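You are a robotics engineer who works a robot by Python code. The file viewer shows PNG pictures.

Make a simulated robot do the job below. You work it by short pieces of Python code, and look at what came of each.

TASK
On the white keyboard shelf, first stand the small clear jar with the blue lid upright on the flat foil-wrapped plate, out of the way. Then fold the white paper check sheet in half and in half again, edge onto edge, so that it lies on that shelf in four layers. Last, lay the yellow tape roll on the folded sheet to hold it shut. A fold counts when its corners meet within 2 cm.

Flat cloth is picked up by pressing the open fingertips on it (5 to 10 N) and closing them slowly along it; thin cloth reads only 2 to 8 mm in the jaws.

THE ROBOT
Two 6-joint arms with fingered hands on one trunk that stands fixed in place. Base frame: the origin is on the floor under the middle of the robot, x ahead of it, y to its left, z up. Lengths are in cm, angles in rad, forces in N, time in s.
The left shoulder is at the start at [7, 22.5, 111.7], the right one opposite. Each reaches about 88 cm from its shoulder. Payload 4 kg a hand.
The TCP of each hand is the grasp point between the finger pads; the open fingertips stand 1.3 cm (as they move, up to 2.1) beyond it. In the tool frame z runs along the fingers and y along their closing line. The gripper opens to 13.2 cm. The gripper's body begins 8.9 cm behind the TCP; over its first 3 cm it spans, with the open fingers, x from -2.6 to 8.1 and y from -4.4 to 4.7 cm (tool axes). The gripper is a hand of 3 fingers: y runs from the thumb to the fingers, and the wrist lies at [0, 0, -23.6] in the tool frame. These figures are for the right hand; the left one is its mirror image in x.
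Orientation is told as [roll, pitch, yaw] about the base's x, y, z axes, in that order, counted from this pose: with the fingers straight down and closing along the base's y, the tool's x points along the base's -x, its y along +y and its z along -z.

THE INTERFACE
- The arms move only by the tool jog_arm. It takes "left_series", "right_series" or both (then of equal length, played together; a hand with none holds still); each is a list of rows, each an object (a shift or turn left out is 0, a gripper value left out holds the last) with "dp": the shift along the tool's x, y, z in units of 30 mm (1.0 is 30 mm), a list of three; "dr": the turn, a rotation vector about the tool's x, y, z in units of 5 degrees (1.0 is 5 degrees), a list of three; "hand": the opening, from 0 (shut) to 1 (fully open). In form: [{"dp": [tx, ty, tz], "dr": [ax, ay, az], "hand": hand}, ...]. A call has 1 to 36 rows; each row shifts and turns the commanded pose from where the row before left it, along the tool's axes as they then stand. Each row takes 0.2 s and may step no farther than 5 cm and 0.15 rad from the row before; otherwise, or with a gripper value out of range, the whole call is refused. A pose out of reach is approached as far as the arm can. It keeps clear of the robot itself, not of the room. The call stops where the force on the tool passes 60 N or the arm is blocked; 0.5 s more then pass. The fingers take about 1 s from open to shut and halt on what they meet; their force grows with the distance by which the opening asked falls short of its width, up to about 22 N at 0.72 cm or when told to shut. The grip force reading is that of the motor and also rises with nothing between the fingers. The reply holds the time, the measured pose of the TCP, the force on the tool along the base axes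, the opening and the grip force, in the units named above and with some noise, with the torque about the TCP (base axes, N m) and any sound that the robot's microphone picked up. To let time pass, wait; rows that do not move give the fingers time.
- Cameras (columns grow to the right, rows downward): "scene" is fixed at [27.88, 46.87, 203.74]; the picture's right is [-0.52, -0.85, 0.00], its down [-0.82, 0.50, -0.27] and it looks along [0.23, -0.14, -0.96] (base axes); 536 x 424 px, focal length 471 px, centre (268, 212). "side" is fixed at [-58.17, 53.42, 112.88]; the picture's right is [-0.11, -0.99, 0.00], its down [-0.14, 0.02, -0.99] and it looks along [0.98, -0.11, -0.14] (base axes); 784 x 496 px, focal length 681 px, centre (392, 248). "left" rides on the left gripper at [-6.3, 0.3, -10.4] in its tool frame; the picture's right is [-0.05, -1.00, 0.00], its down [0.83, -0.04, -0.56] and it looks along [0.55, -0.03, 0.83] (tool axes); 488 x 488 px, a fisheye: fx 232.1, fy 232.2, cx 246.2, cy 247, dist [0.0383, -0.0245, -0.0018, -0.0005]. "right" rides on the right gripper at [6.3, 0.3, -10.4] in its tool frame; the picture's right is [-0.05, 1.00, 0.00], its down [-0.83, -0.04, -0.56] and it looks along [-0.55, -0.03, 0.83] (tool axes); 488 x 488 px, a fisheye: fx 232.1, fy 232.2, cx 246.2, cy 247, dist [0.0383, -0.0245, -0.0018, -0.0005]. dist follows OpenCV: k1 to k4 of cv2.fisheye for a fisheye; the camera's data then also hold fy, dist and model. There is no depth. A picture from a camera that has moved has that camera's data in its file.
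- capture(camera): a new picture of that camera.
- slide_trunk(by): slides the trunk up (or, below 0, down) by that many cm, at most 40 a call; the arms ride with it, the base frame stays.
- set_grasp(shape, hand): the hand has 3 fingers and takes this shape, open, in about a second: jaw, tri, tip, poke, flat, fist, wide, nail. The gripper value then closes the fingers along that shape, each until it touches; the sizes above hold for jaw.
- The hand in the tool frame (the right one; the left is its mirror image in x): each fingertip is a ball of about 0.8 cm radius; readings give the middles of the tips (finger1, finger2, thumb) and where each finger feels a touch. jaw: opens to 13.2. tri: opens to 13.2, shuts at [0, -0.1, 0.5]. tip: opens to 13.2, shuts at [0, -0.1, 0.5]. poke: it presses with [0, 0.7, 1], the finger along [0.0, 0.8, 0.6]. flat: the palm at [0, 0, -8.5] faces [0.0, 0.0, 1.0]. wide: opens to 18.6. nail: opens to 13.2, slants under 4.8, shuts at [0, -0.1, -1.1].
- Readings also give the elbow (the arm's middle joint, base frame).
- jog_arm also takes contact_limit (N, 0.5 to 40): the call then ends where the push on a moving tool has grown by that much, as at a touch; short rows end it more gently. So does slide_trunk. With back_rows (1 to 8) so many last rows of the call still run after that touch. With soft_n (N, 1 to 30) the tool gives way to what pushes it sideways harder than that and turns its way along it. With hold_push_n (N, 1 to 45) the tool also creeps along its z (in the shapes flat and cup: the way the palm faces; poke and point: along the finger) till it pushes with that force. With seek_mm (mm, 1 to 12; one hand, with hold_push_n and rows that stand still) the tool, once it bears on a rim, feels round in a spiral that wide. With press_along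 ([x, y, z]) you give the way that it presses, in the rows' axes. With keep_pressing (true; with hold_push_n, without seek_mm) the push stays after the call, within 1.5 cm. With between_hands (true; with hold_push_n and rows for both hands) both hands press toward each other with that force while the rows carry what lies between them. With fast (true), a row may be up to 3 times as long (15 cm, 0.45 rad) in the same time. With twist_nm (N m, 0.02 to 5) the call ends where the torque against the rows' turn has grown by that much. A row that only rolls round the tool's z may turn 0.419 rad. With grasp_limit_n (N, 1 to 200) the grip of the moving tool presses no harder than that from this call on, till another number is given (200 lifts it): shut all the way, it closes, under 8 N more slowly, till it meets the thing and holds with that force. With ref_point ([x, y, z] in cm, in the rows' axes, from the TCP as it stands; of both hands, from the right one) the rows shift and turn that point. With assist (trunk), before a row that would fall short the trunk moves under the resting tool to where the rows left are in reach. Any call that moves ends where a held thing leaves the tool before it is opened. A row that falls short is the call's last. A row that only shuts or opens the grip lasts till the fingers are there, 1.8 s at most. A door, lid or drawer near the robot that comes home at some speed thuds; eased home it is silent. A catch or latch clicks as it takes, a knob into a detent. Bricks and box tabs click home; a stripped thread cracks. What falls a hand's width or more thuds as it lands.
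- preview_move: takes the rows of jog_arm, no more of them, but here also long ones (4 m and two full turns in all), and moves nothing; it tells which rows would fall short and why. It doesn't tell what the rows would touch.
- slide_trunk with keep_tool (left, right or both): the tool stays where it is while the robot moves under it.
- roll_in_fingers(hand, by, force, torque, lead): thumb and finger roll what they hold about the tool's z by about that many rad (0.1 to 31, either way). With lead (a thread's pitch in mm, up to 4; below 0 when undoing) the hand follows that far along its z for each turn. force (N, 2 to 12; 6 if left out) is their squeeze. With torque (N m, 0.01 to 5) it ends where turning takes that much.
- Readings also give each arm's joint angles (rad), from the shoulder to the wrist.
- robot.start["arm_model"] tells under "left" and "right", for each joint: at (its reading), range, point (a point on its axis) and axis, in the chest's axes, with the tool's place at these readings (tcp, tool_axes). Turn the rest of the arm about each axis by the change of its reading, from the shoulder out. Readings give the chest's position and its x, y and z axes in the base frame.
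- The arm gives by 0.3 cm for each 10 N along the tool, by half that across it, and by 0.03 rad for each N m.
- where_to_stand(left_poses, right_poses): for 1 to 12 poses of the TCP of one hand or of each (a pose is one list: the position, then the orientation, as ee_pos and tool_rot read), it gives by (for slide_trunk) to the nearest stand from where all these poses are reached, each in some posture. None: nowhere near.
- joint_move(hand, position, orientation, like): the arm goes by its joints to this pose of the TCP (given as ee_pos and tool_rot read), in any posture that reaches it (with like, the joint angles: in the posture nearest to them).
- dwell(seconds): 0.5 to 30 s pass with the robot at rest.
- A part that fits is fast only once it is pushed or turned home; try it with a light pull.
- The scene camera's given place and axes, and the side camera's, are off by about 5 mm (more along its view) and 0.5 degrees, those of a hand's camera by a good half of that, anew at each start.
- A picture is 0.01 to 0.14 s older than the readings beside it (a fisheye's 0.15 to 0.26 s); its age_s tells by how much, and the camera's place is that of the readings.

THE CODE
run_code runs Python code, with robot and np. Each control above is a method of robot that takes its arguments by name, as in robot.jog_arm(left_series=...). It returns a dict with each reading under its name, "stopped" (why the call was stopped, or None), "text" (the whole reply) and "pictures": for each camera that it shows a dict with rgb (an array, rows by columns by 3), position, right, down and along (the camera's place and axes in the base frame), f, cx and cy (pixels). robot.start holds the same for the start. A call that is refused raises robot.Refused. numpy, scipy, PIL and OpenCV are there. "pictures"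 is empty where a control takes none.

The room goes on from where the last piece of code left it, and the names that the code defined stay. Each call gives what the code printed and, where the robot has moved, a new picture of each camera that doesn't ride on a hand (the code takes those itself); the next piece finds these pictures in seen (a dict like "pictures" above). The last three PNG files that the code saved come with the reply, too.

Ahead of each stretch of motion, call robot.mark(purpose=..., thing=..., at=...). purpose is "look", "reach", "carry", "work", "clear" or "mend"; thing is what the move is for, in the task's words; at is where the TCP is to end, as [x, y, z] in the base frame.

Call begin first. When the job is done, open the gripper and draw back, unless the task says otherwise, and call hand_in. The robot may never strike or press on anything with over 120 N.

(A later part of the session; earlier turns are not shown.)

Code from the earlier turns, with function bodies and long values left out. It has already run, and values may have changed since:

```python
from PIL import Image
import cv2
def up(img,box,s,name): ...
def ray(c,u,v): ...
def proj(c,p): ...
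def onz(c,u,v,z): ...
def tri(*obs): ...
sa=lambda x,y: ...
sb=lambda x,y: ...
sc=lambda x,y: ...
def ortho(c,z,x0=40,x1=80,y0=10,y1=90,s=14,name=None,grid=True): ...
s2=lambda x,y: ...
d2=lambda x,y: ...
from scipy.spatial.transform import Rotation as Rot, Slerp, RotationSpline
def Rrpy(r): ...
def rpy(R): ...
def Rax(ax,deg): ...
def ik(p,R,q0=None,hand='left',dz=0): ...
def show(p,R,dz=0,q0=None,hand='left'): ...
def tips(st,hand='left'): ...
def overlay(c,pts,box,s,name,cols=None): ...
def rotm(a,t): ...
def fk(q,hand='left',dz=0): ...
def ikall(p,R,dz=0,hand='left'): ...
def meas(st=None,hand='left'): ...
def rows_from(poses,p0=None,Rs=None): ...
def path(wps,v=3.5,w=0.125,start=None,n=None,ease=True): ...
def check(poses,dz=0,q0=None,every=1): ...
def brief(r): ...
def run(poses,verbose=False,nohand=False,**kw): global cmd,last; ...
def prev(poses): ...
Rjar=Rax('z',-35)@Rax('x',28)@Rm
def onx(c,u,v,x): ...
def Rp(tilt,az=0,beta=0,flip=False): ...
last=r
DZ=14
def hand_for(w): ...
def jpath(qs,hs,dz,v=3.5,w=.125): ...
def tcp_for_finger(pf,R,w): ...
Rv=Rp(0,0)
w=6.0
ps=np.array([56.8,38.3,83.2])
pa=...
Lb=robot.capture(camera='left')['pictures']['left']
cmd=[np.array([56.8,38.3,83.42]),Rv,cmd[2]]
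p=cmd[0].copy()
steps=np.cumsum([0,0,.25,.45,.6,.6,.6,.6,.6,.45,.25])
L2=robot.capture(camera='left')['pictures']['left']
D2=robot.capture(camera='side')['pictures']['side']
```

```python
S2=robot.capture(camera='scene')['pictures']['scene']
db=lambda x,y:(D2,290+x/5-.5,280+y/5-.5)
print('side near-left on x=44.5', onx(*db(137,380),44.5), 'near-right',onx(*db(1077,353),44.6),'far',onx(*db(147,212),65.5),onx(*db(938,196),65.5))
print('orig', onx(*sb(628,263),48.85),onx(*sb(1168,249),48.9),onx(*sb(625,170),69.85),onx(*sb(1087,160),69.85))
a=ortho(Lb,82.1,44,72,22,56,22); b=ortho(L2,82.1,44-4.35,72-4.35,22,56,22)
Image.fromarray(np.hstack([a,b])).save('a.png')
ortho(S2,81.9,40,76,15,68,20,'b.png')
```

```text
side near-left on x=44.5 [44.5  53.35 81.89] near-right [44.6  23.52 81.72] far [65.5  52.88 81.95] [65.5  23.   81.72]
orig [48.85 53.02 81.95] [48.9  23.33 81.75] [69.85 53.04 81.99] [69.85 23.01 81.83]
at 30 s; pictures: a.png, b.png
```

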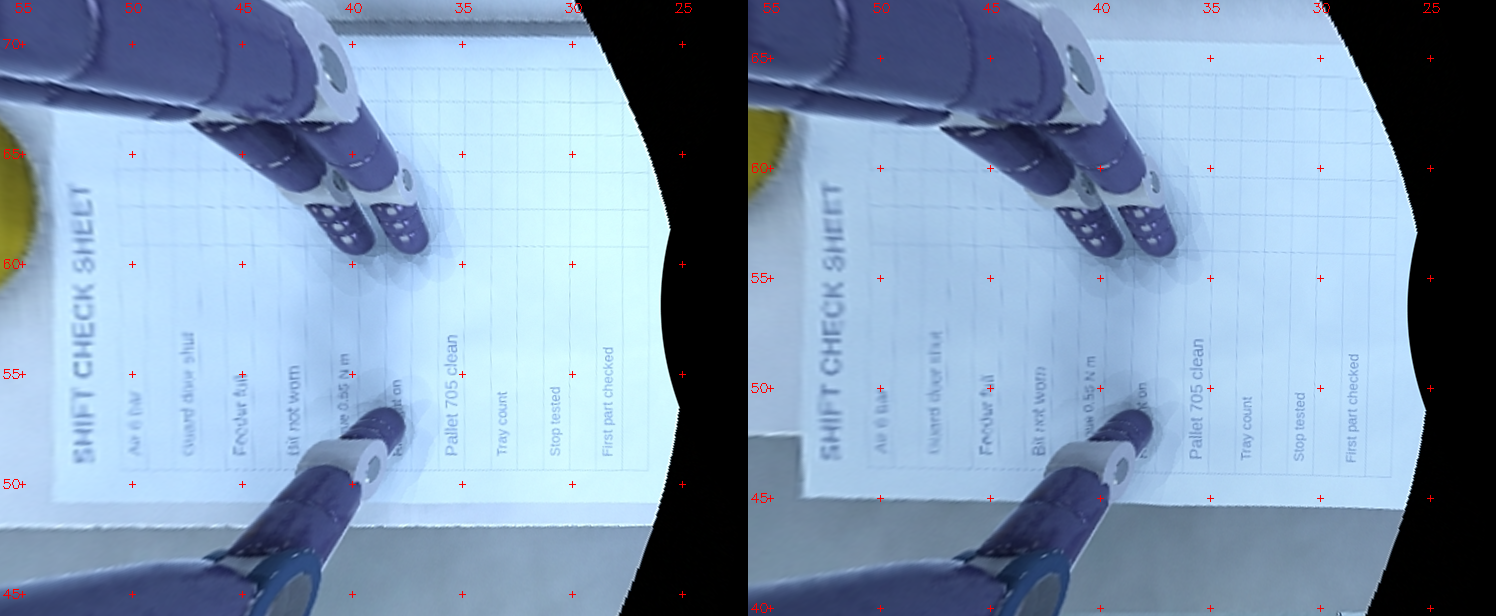

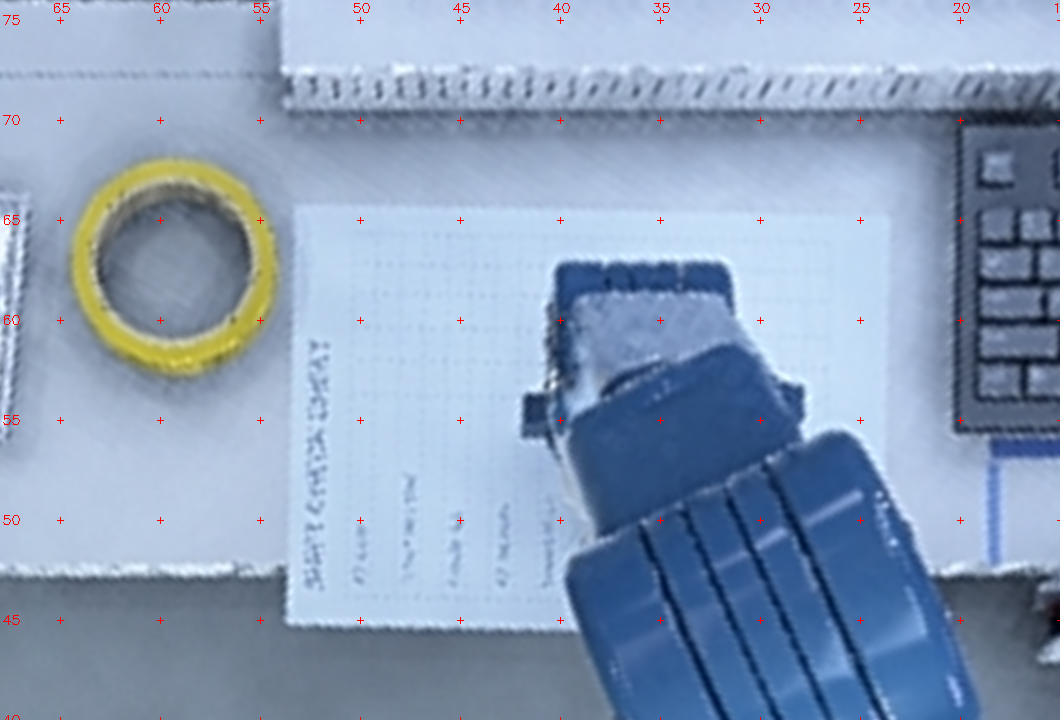

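```python
s=30
a=ortho(Lb,82.1,46,70,27,37,s,grid=False); b=ortho(L2,82.1,46-4.35,70-4.35,27,37,s,grid=False)
ga=a[...,0].astype(np.float32); gb=b[...,0].astype(np.float32)
hp=lambda g: cv2.GaussianBlur(g,(0,0),1.0)-cv2.GaussianBlur(g,(0,0),8)
ha,hb=hp(ga),hp(gb)
mask=np.zeros(ga.shape,np.uint8); mask[40:int((70-53)*s),10:-10]=1
W=np.eye(3,dtype=np.float32); W[1,2]=4
cc,W=cv2.findTransformECC(ha,hb,W,cv2.MOTION_HOMOGRAPHY,(3,200,1e-7),mask,1)
print(cc,W)
bw=cv2.warpPerspective(b,W,ga.shape[::-1],flags=cv2.INTER_CUBIC|cv2.WARP_INVERSE_MAP)
hbw=hp(bw[...,0].astype(np.float32))
for x in (68,66,64,62,60,58,56,54,53,52,51):
    r0=int((70-x)*s); out=[]
    for c0_,c1_ in ((15,150),(150,285)):
        A=ha[r0-20:r0+20,c0_:c1_]; best=[]
        for d in np.arange(-8,8.1,.25):
            B=cv2.warpAffine(hbw,np.float32([[1,0,0],[0,1,-d]]),ga.shape[::-1])[r0-20:r0+20,c0_:c1_]
            best.append(((A*B).sum()/np.sqrt((A*A).sum()*(B*B).sum()),d))
        out.append((round(max(best)[1]/s,3),round(float(max(best)[0]),2)))
    print(x,out)
for g in (ga,bw[...,0].astype(float)):
    for cs in ((20,80),(120,180),(220,280)):
        pr=g[:,cs[0]:cs[1]].mean(1); d=np.gradient(pr); i0=int((70-49.8)*s); i1=int((70-48.6)*s); i=i0+np.argmin(d[i0:i1]); ww=-d[i-4:i+5]; print('edge',70-(np.arange(i-4,i+5)@ww/ww.sum()+.5)/s,end=' ')
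    print()
en=lambda im: np.clip((im.astype(float)-150)*2.4,0,255).astype(np.uint8)
Image.fromarray(np.hstack([en(a),en(bw)])).save('a.png')
```

```text
0.9361415581297671 [[ 0.99 -0.02  4.46]
 [ 0.01  0.99  7.52]
 [-0.   -0.    1.  ]]
68 [(np.float64(0.0), 0.87), (np.float64(-0.025), 0.95)]
66 [(np.float64(0.008), 0.9), (np.float64(0.017), 0.89)]
64 [(np.float64(0.008), 0.9), (np.float64(0.017), 0.93)]
62 [(np.float64(0.008), 0.93), (np.float64(0.008), 0.94)]
60 [(np.float64(-0.058), 0.92), (np.float64(-0.025), 0.89)]
58 [(np.float64(0.183), 0.86), (np.float64(-0.15), 0.88)]
56 [(np.float64(0.0), 0.93), (np.float64(0.0), 0.97)]
54 [(np.float64(0.0), 0.94), (np.float64(0.0), 0.98)]
53 [(np.float64(-0.008), 0.95), (np.float64(-0.008), 0.98)]
52 [(np.float64(-0.017), 0.95), (np.float64(-0.017), 0.97)]
51 [(np.float64(-0.025), 0.91), (np.float64(-0.033), 0.95)]
edge 49.12981195916992 edge 49.16578354985266 edge 49.16561370626256 
edge 49.19436285097192 edge 49.2364572817349 edge 49.24470672389127
at 30 s; pictures: a.png
```

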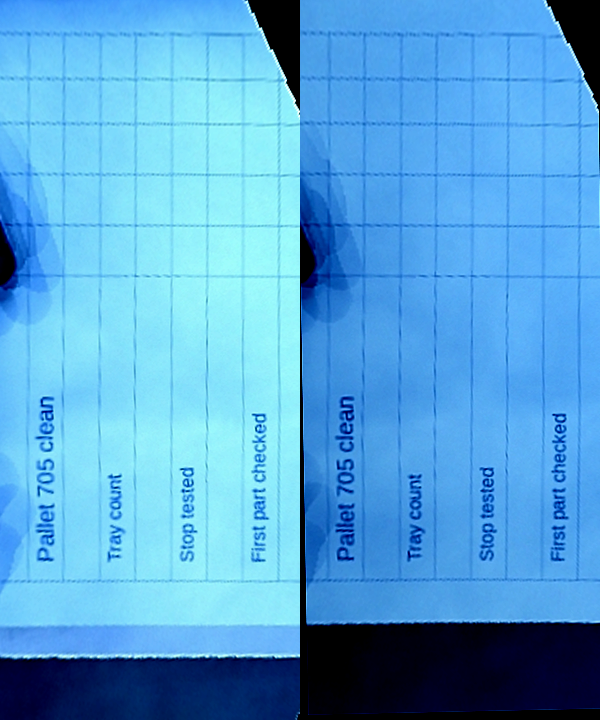

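```python
from scipy.optimize import minimize
import time, PIL.ImageDraw as ID
def chain(X,h):
    th=X[...,2:]; 
    x=X[...,:1]+np.concatenate([np.zeros_like(th[...,:1]),np.cumsum(-h*np.cos(th),-1)],-1)
    z=X[...,1:2]+np.concatenate([np.zeros_like(th[...,:1]),np.cumsum(h*np.sin(th),-1)],-1)
    return x,z
# node 0 = far edge (fixed), last node = lifted edge; pinned material point at distance e from the edge
def natural(Lg,Ltot,e,targets,N=20,model='quad'):
    h=Ltot/N; th=np.zeros(N); th[-5:]=.05; out=[]
    sp=(Ltot-e)/h; i=int(sp); fr=sp-i; wt=np.ones(N+1)*h; wt[[0,-1]]=h/2
    for tx,tz in targets:
        def E(T):
            X=np.concatenate([np.zeros(T.shape[:-1]+(2,)),T],-1); x,z=chain(X,h); d=np.diff(T,axis=-1)
            eb=(Lg**3/h*(d*d/2 if model=='quad' else 1-np.cos(d))).sum(-1)
            px=x[...,i]*(1-fr)+x[...,i+1]*fr; pz=z[...,i]*(1-fr)+z[...,i+1]*fr
            return eb+(z*wt).sum(-1)+300*(np.minimum(z,0)**2).sum(-1)+100*((px-tx)**2+(pz-tz)**2),px,pz,x,z
        def fg(T):
            B=np.vstack([T,T+1e-6*np.eye(N),T-1e-6*np.eye(N)]); v=E(B)[0]; return v[0],(v[1:N+1]-v[N+1:])/2e-6
        th=minimize(fg,th,jac=True,method='BFGS').x
        _,px,pz,x,z=E(th); H=200*(tx-px); V=200*(tz-pz); phi=th[i]
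        out.append(dict(x=x,z=z,H=H,V=V,phi=np.degrees(phi),mu=H/(Ltot-V),slip=(np.degrees(np.arctan2(H,V))-np.degrees(phi)+180)%360-180))
    return out
for Lg in (4.5,5.6,7):
  for hz in (8,10,12):
    a=np.linspace(0,np.pi,13)[1:]; tg=np.c_[-10.75-7.75*np.cos(a),hz*np.sin(a)**.9+.2*a/np.pi]
    o=natural(Lg,21,2.5,tg)
    print(Lg,hz,'mu ',np.array([k['mu'] for k in o])); print('      phi',np.array([k['phi'] for k in o]).round(0)); print('      slip',np.array([k['slip'] for k in o]).round(0))
```

```text
4.5 8 mu  [-1.6  -0.84 -0.14  0.15  0.24  0.26  0.24  0.2   0.15  0.09  0.02 -0.09]
      phi [ 21.  36.  55.  74.  94. 114. 134. 153. 172. 192. 213. 203.]
      slip [-72. -68. -63. -62. -66. -72. -79. -86. -89. -82. -46. -12.]
4.5 10 mu  [-5.12 -7.75 -2.85 -0.75 -0.05  0.2   0.27  0.26  0.21  0.14  0.04 -0.09]
      phi [ 20.  31.  45.  61.  78.  95. 114. 135. 157. 180. 206. 203.]
      slip [ -80.  -79.  -77.  -77.  -79.  -84.  -90.  -97. -102. -102.  -67.  -12.]
4.5 12 mu  [-26.17   7.27   5.29 -64.43  -1.4   -0.14   0.22   0.29   0.26   0.17   0.07  -0.09]
      phi [ 19.  28.  39.  53.  67.  82.  99. 119. 142. 170. 200. 203.]
      slip [ -83.  -84.  -83.  -81.  -82.  -85.  -89.  -96. -104. -110.  -86.  -12.]
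5.6 8 mu  [-1.28 -0.4   0.21  0.38  0.39  0.35  0.28  0.21  0.13  0.03 -0.08 -0.13]
      phi [ 20.  36.  55.  75.  95. 115. 135. 155. 175. 195. 218. 206.]
      slip [-68. -56. -37. -27. -24. -24. -25. -25. -25. -23. -22. -15.]
5.6 10 mu  [-4.67 -6.08 -1.91 -0.3   0.19  0.33  0.34  0.29  0.2   0.09 -0.04 -0.13]
      phi [ 20.  31.  46.  62.  79.  97. 117. 138. 160. 184. 211. 206.]
      slip [-79. -78. -74. -71. -69. -67. -64. -56. -42. -28. -22. -15.]
5.6 12 mu  [-21.62   7.66   6.05  -5.88  -0.51   0.12   0.34   0.34   0.27   0.15  -0.01  -0.13]
      phi [ 19.  28.  39.  53.  69.  83. 102. 122. 146. 173. 205. 206.]
      slip [-82. -83. -82. -79. -78. -80. -81. -79. -67. -40. -23. -15.]
7 8 mu  [-0.83  0.19  0.62  0.64  0.55  0.44  0.33  0.21  0.1  -0.03 -0.17 -0.16]
      phi [ 19.  35.  54.  75.  95. 115. 135. 156. 176. 198. 220. 210.]
      slip [-57. -21.  12.  17.  15.  10.   4.  -2.  -8. -14. -22. -18.]
7 10 mu  [-3.92 -3.49 -0.81  0.21  0.46  0.48  0.41  0.31  0.19  0.04 -0.13 -0.16]
      phi [ 19.  31.  46.  62.  80.  98. 118. 139. 161. 186. 214. 210.]
      slip [-76. -73. -65. -52. -37. -24. -14.  -8.  -8. -12. -19. -18.]
7 12 mu  [-15.94   8.58   9.07  -1.3    0.13   0.4    0.46   0.39   0.27   0.11  -0.08  -0.16]
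      phi [ 19.  28.  39.  53.  70.  86. 104. 124. 148. 175. 207. 210.]
      slip [-81. -82. -80. -72. -65. -62. -52. -32. -15. -11. -18. -18.]
at 30 s; pictures: none, as the robot has not moved
```

```python
p,R=meas(); cmd=[np.array([52.45,38.3,83.42]),Rv,cmd[2]]
def thumb_off(w): return np.array([0,-(w/2+.92),.38])
def finger_off(w): return np.array([0,w/2+.75,.48])
def at_thumb(pt,R,w): return np.array(pt,float)-R@thumb_off(w)
def at_finger(pt,R,w): return np.array(pt,float)-R@finger_off(w)
def hand_for(w): return w/13.2
B=32; R44=Rp(44,-1,B); YM=38.45
w1=4.5
g0=at_thumb((46.2,YM,80.0),R44,w1); print(g0,'fingers',g0+R44@finger_off(w1))
gpre=at_thumb((42.3,YM,80.9),R44,w1)
wps=[((52,38.3,86.3),Rp(2,0,6),.46),((48.5,38.3,87.5),Rp(17,-1,26),.42),(at_thumb((41.8,YM,83.3),Rp(36,-1,B),w1),Rp(36,-1,B),hand_for(w1)),(gpre,R44,hand_for(w1)),(g0,R44,hand_for(w1))]
pa=path(wps,v=2.2,w=.085)
q=check(pa,DZ)
print([ (p+R@thumb_off(h*13.2)).round(1).tolist() for p,R,h in pa])
print([ (p+R@(finger_off(h*13.2)+[-1.2,0,0])).round(1).tolist() for p,R,h in pa])
arc=[(np.array([47.5,YM,85.]),R44,0),(np.array([49.5,YM,88]),Rp(30,-1,B),0),(np.array([52.5,YM,90]),Rp(0,-1,B),0),(np.array([55,YM,90]),Rp(-22,-1,B),0)]
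pb=path(arc,start=[g0,R44,0],v=1.5,w=.1)
check(pb,DZ,q0=q,every=2)
prev((pa+pb)[:36])
```

```text
[48.25 38.21 82.43] fingers [50.7  38.42 84.23]
0 [52.35 38.3  84.35] q [ 2.06  0.47  1.63 -0.6  -0.41  0.13] dq 0.13 e 0.00 elb [ 37.  37. 136.] wr [ 52.  38. 108.]
1 [52.1  38.3  86.06] q [ 2.12  0.46  1.7  -0.81 -0.41  0.35] dq 0.22 e 0.00 elb [ 36.  37. 138.] wr [ 51.  36. 110.]
2 [51.65 38.3  86.64] q [ 2.15  0.44  1.79 -1.13 -0.38  0.69] dq 0.34 e 0.00 elb [ 36.  36. 139.] wr [ 50.  35. 110.]
3 [51.07 38.3  87.  ] q [ 2.17  0.42  1.87 -1.48 -0.39  1.07] dq 0.38 e 0.00 elb [ 36.  36. 139.] wr [ 48.  33. 110.]
4 [50.4  38.3  87.26] q [ 2.18  0.4   1.94 -1.79 -0.44  1.41] dq 0.34 e 0.00 elb [ 36.  35. 140.] wr [ 46.  32. 110.]
5 [49.65 38.3  87.42] q [ 2.17  0.36  2.01 -2.01 -0.51  1.68] dq 0.28 e 0.00 elb [ 37.  34. 140.] wr [ 45.  30. 109.]
6 [48.85 38.3  87.49] q [ 2.15  0.32  2.07 -2.17 -0.6   1.9 ] dq 0.22 e 0.00 elb [ 37.  33. 139.] wr [ 43.  29. 108.]
7 [47.93 38.3  87.44] q [ 2.13  0.3   2.13 -2.32 -0.71  2.1 ] dq 0.20 e 0.00 elb [ 38.  32. 139.] wr [ 41.  28. 107.]
8 [46.61 38.27 87.11] q [ 2.09  0.3   2.2  -2.46 -0.84  2.3 ] dq 0.19 e 0.00 elb [ 38.  32. 138.] wr [ 38.  27. 106.]
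9 [45.27 38.24 86.56] q [ 2.03  0.29  2.24 -2.57 -0.98  2.46] dq 0.17 e 0.00 elb [ 39.  32. 136.] wr [ 35.  27. 105.]
10 [44.34 38.21 85.86] q [ 1.95  0.26  2.26 -2.63 -1.11  2.6 ] dq 0.14 e 0.00 elb [ 40.  31. 134.] wr [ 33.  26. 103.]
11 [44.18 38.21 84.97] q [ 1.86  0.23  2.24 -2.67 -1.23  2.72] dq 0.11 e 0.00 elb [ 41.  30. 131.] wr [ 32.  26. 101.]
12 [44.3  38.21 83.57] q [ 1.77  0.22  2.2  -2.71 -1.32  2.82] dq 0.10 e 0.00 elb [ 41.  29. 128.] wr [30. 26. 98.]
13 [45.24 38.21 82.84] q [ 1.74  0.2   2.16 -2.71 -1.32  2.83] dq 0.04 e 0.00 elb [ 41.  29. 127.] wr [31. 26. 97.]
14 [47.17 38.21 82.5 ] q [ 1.75  0.18  2.1  -2.68 -1.26  2.81] dq 0.06 e 0.00 elb [ 42.  28. 128.] wr [33. 26. 97.]
15 [48.25 38.21 82.43] q [ 1.76  0.18  2.07 -2.67 -1.23  2.8 ] dq 0.03 e 0.00 elb [ 42.  28. 128.] wr [34. 26. 97.]
[[48.3, 38.3, 83.9], [48.1, 38.3, 85.6], [47.8, 38.3, 86.0], [47.3, 38.4, 86.2], [46.7, 38.4, 86.2], [46.0, 38.4, 86.2], [45.4, 38.5, 86.1], [44.6, 38.5, 85.9], [43.6, 38.5, 85.4], [42.5, 38.5, 84.7], [41.9, 38.4, 83.8], [41.9, 38.4, 82.8], [42.2, 38.5, 81.2], [43.2, 38.4, 80.4], [45.1, 38.4, 80.1], [46.2, 38.4, 80.0]]
[[56.2, 37.1, 83.9], [55.9, 37.1, 85.6], [55.4, 37.2, 86.3], [54.8, 37.3, 86.7], [54.1, 37.3, 87.1], [53.4, 37.3, 87.4], [52.5, 37.4, 87.6], [51.5, 37.4, 87.7], [50.0, 37.4, 87.6], [48.5, 37.4, 87.2], [47.4, 37.4, 86.7], [47.2, 37.4, 86.0], [47.2, 37.4, 84.8], [48.1, 37.4, 84.2], [50.0, 37.4, 83.8], [51.1, 37.4, 83.8]]
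0 [47.98 38.28 82.93] q [ 1.77  0.19  2.09 -2.68 -1.24  2.8 ] dq 0.02 e 0.00 elb [ 41.  28. 128.] wr [34. 26. 97.]
2 [47.52 38.45 85.24] q [ 1.85  0.22  2.17 -2.68 -1.23  2.75] dq 0.05 e 0.00 elb [ 41.  30. 131.] wr [ 34.  26. 100.]
4 [49.17 38.45 87.69] q [ 2.03  0.21  2.16 -2.5  -0.95  2.47] dq 0.15 e 0.00 elb [ 40.  29. 136.] wr [ 38.  26. 105.]
6 [50.43 38.45 88.87] q [ 2.12  0.18  2.07 -2.18 -0.72  2.09] dq 0.21 e 0.00 elb [ 39.  28. 139.] wr [ 43.  26. 108.]
8 [51.44 38.45 89.68] q [ 2.15  0.15  1.94 -1.71 -0.61  1.55] dq 0.28 e 0.00 elb [ 38.  27. 140.] wr [ 47.  26. 109.]
10 [52.5  38.45 90.  ] q [ 2.12  0.12  1.76 -1.23 -0.66  1.  ] dq 0.27 e 0.00 elb [ 39.  26. 139.] wr [ 52.  26. 110.]
12 [53.68 38.45 90.  ] q [ 2.03  0.09  1.54 -0.9  -0.83  0.59] dq 0.19 e 0.00 elb [ 40.  26. 137.] wr [ 57.  26. 110.]
14 [54.78 38.45 90.  ] q [ 1.93  0.08  1.31 -0.73 -1.04  0.34] dq 0.10 e 0.00 elb [ 41.  25. 133.] wr [ 61.  26. 109.]
15 [55.   38.45 90.  ] q [ 1.9   0.07  1.26 -0.71 -1.08  0.29] dq 0.05 e 0.00 elb [ 41.  25. 133.] wr [ 62.  26. 109.]
every row is in reach
left fingertips at the last pose, as now bent (base frame): [[58.3, 37.6, 87.5], [58.8, 39.6, 88.6], [51.1, 38.7, 91.1]]
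at 30 s; pictures: scene, side
```

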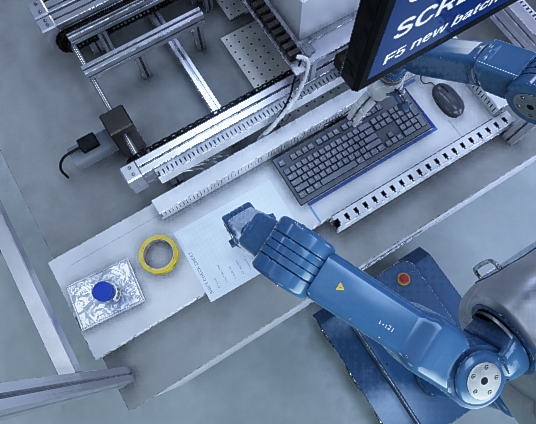

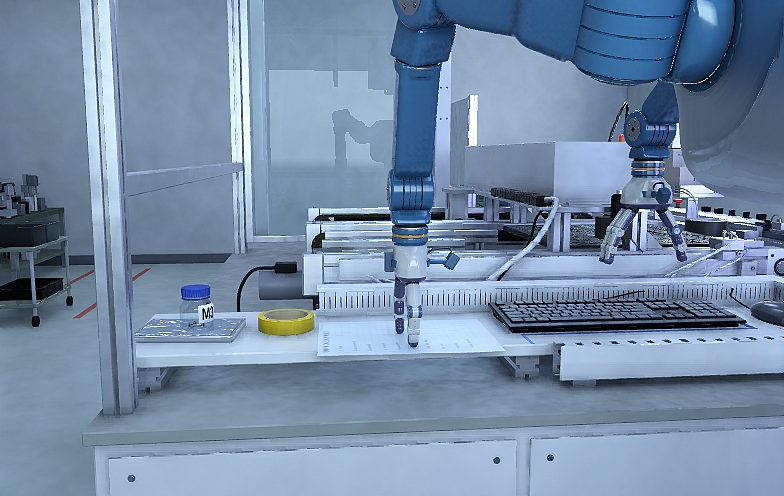

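```python
robot.mark(purpose='reach',thing='white paper check sheet: middle of its near edge',at=g0.tolist())
r=run(pa)
def look(box=(290,240,550,380),s=5,extra=[]):
    global Lc,Dc,Sc
    Lc=robot.capture(camera='left')['pictures']['left']; Dc=robot.capture(camera='side')['pictures']['side']; Sc=robot.capture(camera='scene')['pictures']['scene']
    overlay(Lc,extra,(0,0,488,488),2,'c.png'); overlay(Dc,extra,box,s,'b.png'); overlay(Sc,extra,(130,140,340,330),5,'a.png')
look()
print(np.array(tips(last)))
```

```text
t 33.4 stopped None pos [48.43, 38.08, 82.44] rot [0.855, 0.386, -1.172] F [-0.6, 0.1, 0.0] w 4.56 grip 0.1 q [1.754, 0.168, 0.0, 2.054, -2.665, -1.213, 2.801]
[[51.35 37.34 83.86]
 [50.52 39.34 84.81]
 [46.36 38.28 79.93]]
at 33 s; pictures: scene, side, c.png, b.png, a.png
```

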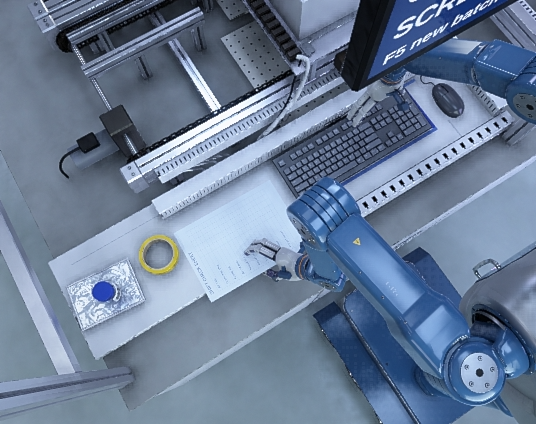

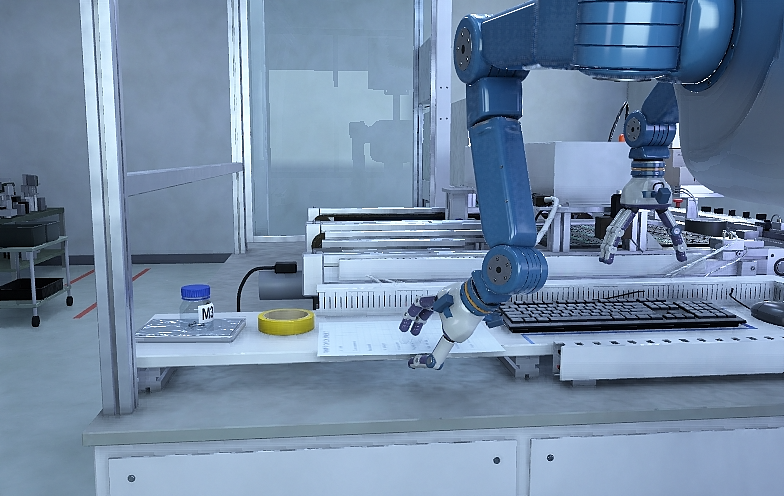

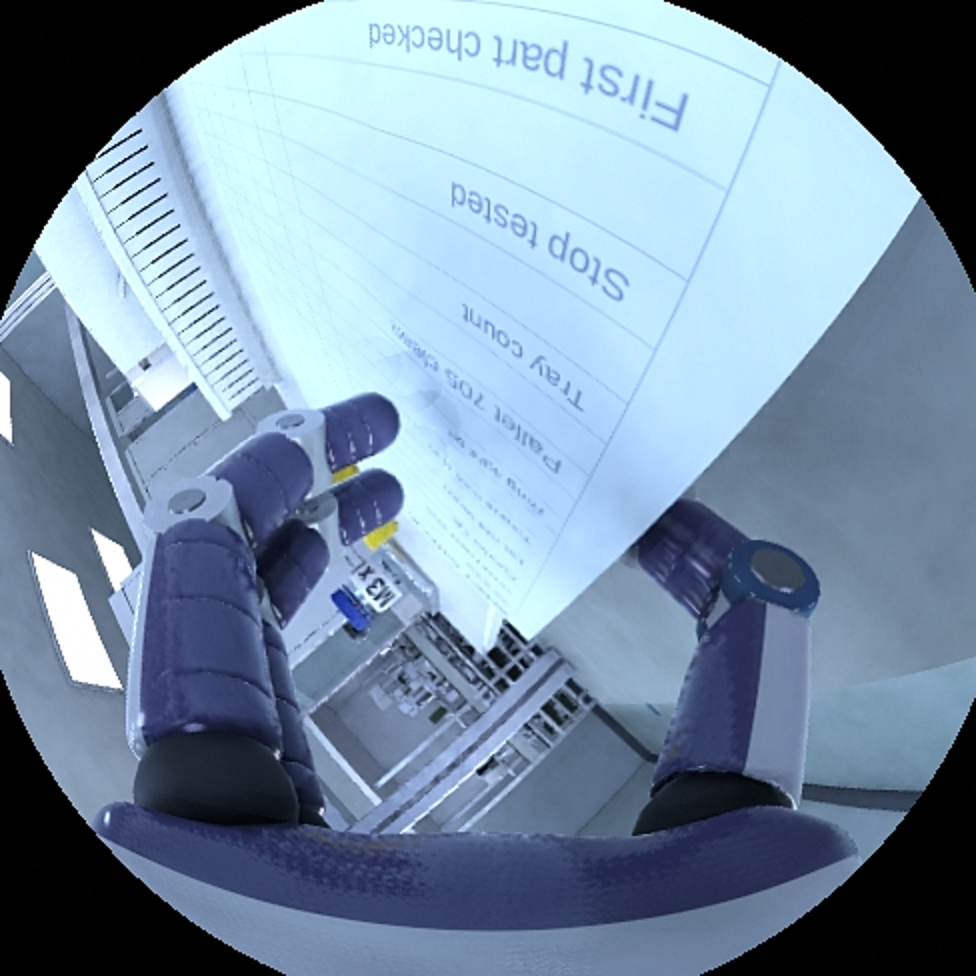

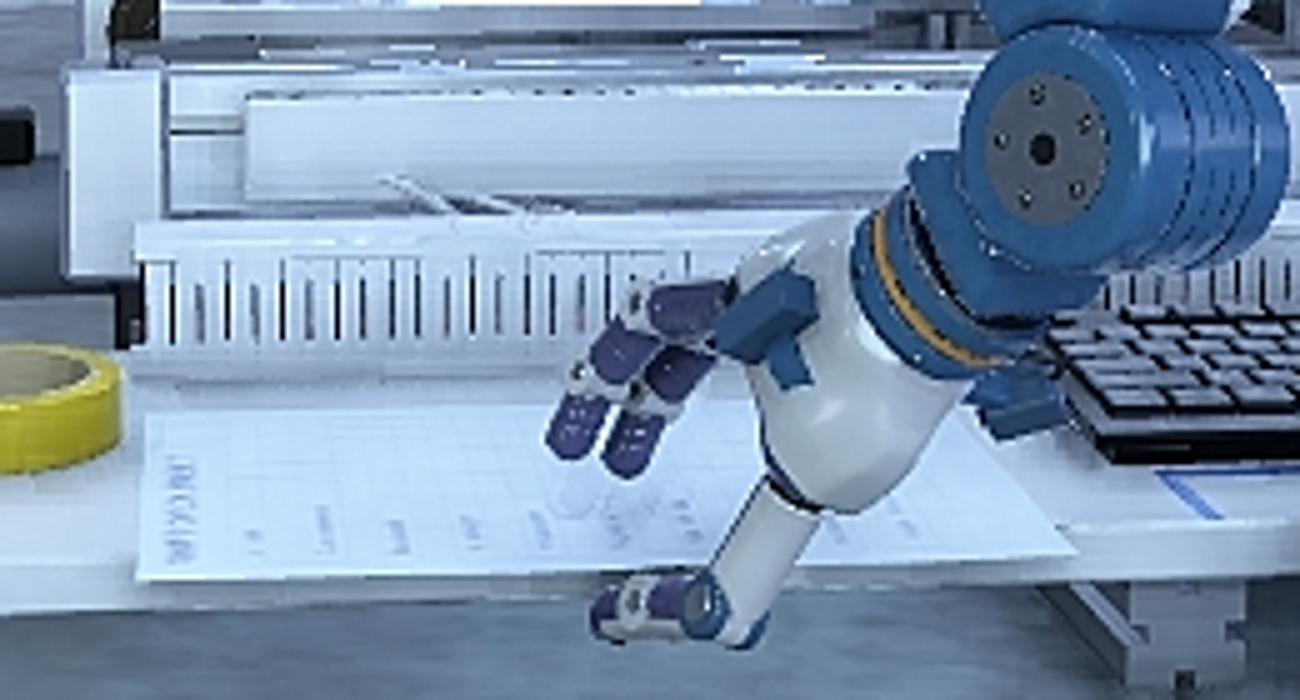

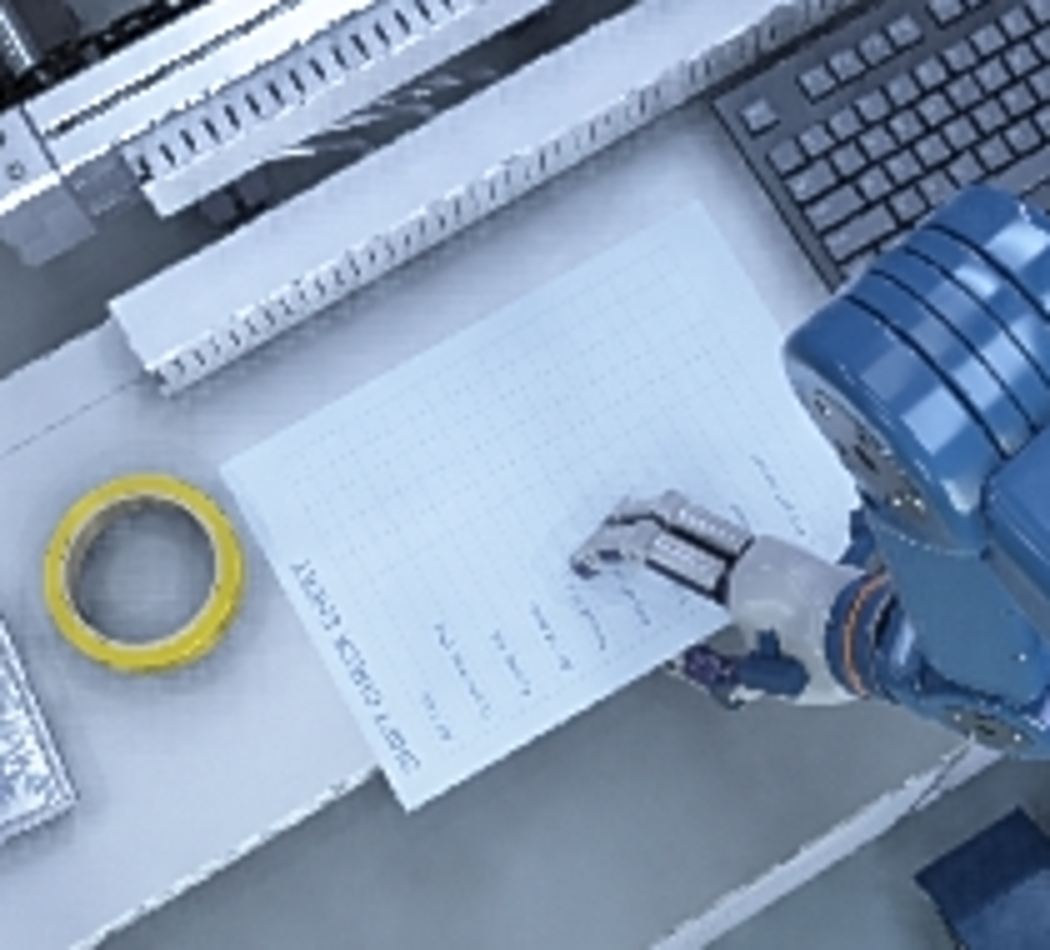

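```python
robot.mark(purpose='work',thing='white paper check sheet: pinch the near edge for the first fold',at=at_thumb((46.55,YM,83.6),R44,0).tolist())
seq=[((46.25,80.5),4.2),((46.25,81.2),3.6),((46.25,81.9),2.9),((46.3,82.6),2.1),((46.4,83.2),1.3),((46.55,83.6),.6)]
pa=[(at_thumb((x,YM,z),R44,w),R44,hand_for(w)) for (x,z),w in seq]
pa+=[(at_thumb((46.55,YM,83.6),R44,0),R44,0.)]*3
r=run(pa,grasp_limit_n=4,verbose=True)
look()
```

```text
time: 36.3
left_ee_pos: [47.0, 38.19, 84.22]
left_tool_rot: [0.855, 0.386, -1.172]
left_force: [-0.5, -0.1, 0.1]
left_mean force: [-0.1, -0.01, 0.16]
left_moment: [0.02, -0.02, -0.01]
left_gripper_width: 0.01
left_grasp_force: 3.7
left_shape: jaw
left_fingertips: [[-1.16, 0.44, 0.73], [1.28, 0.48, 0.68], [-0.01, -0.63, 0.47]]
left_joint angles: [1.803, 0.195, 0.0, 2.145, -2.686, -1.26, 2.801]
left_elbow: [38.58, 28.79, 130.12]
right_ee_pos: [64.26, -8.34, 93.88]
right_tool_rot: [-0.008, -0.001, -0.013]
right_force: [0.4, 0.2, 0.0]
right_mean force: [-0.12, -0.01, 0.11]
right_moment: [0.03, 0.01, -0.04]
right_gripper_width: 13.2
right_grasp_force: 0.1
right_shape: jaw
right_fingertips: [[1.19, 7.37, 0.55], [-1.25, 7.39, 0.52], [-0.05, -7.51, 0.43]]
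right_joint angles: [2.025, -0.302, 0.0, 1.129, 0.155, -0.867, -1.384]
right_elbow: [36.02, -12.98, 136.62]
left joints allow a turn about the tool's z of: [5.76, -0.175]
trunk travel left (down, up): [-79.1, 4.9]
chest position: [2.48, -0.03, 125.67]
chest axes: [[0.9998, 0.0, -0.0192], [0.0, 1.0, 0.0], [0.0192, 0.0, 0.9998]]
at 36 s; pictures: scene, side, c.png, b.png, a.png
```

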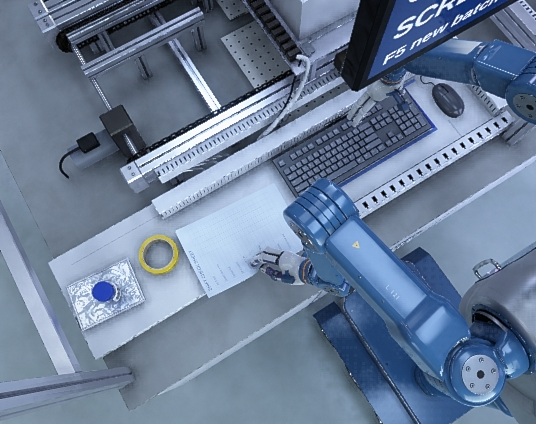

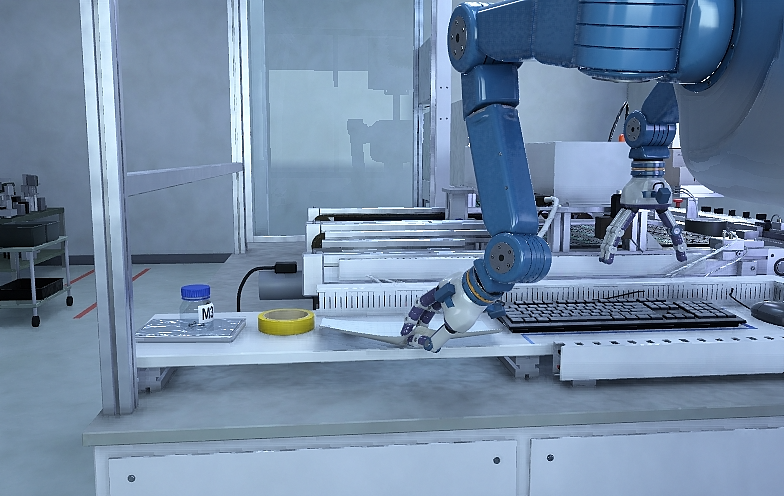

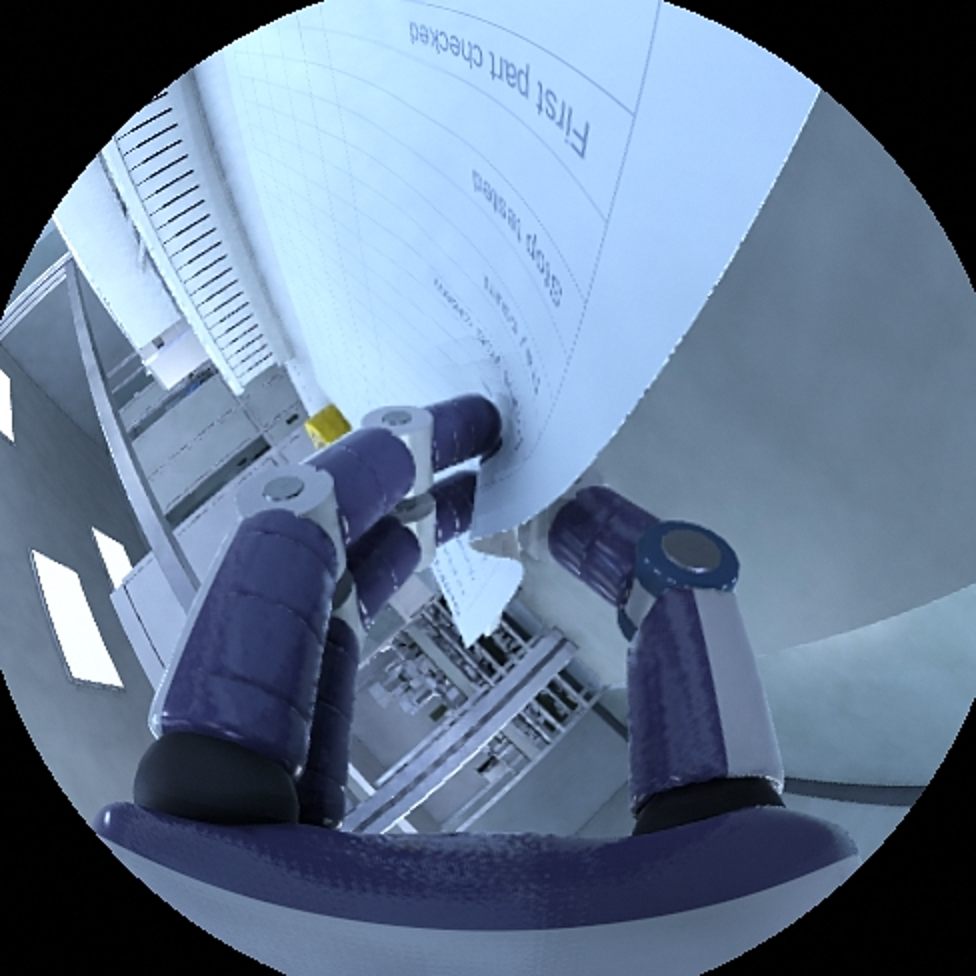

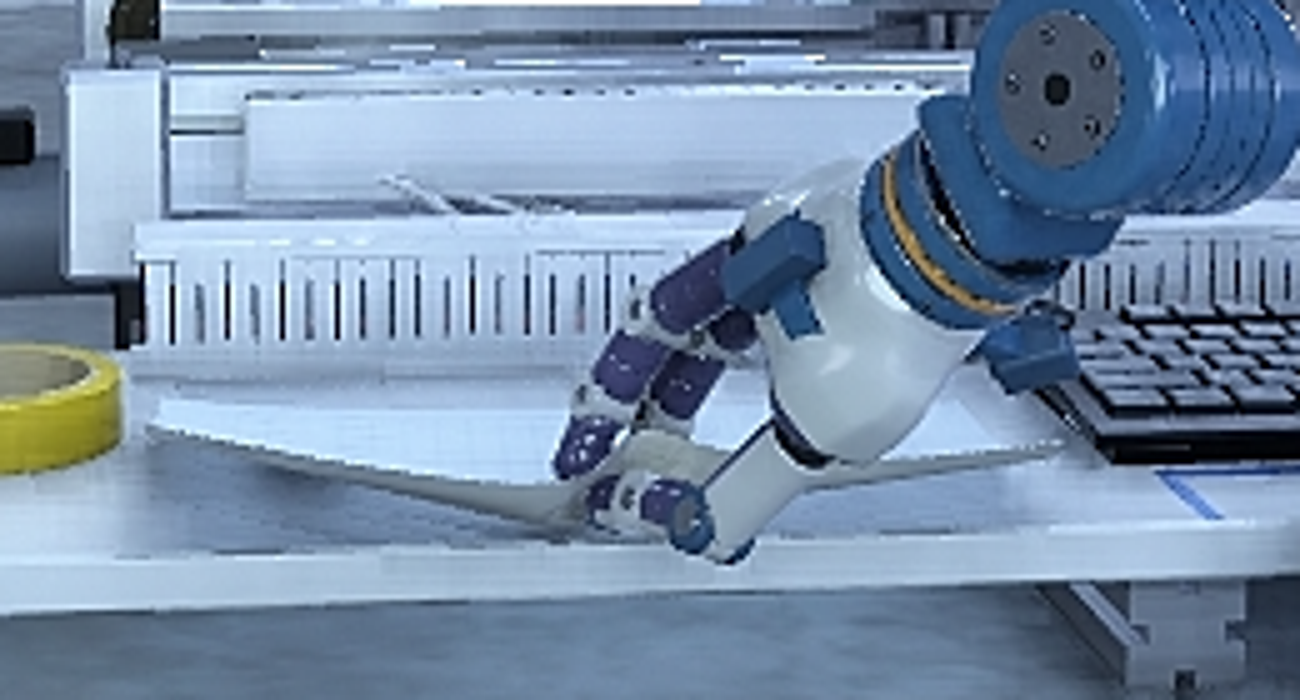

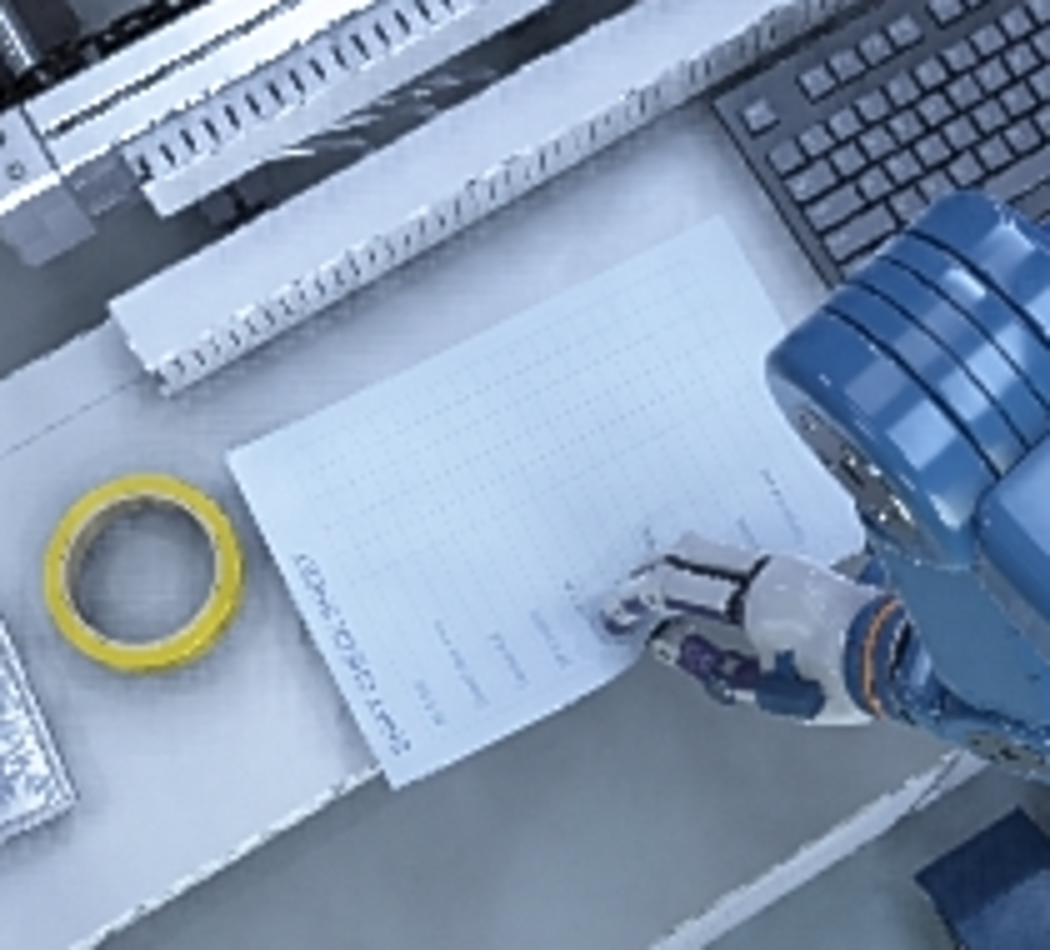

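```python
A=lambda x,y:(Sc,130+x/5-.5,140+y/5-.5); Bs=lambda x,y:(Dc,290+x/5-.5,240+y/5-.5)
print('near-left',tri(A(395,788),Bs(147,428)),'far-left',tri(A(228,457),Bs(160,400)),'far right',onz(*A(718,216),81.95))
robot.mark(purpose='work',thing='white paper check sheet: first fold, near edge over to the far edge',at=[62,38,83.5])
w=.42
pa=[(at_thumb((46.55,YM,83.6),R44,w),R44,hand_for(w)),(at_thumb((46.6,YM,84.0),R44,w),R44,hand_for(w)),(at_thumb((46.75,YM,84.6),R44,w),R44,hand_for(w)),(at_thumb((47.0,YM,85.2),R44,w),R44,hand_for(w)),(at_thumb((47.2,YM,85.6),R44,w),R44,hand_for(w))]
r=run(pa); print(last['left_fingertips'])
look()
```

```text
near-left (array([45.42, 53.13, 86.48]), [0.16, 0.16]) far-left (array([65.77, 52.44, 82.33]), [0.05, 0.05]) far right [63.78 23.17 81.95]
t 37.7 stopped None pos [47.82, 38.13, 86.57] rot [0.854, 0.387, -1.175] F [0.9, -0.5, 0.0] w 0.56 grip 0.1 q [1.883, 0.209, 0.0, 2.189, -2.676, -1.236, 2.763]
[[-1.21, 1.02, 0.46], [1.22, 1.06, 0.5], [-0.02, -1.24, 0.43]]
at 38 s; pictures: scene, side, c.png, b.png, a.png
```

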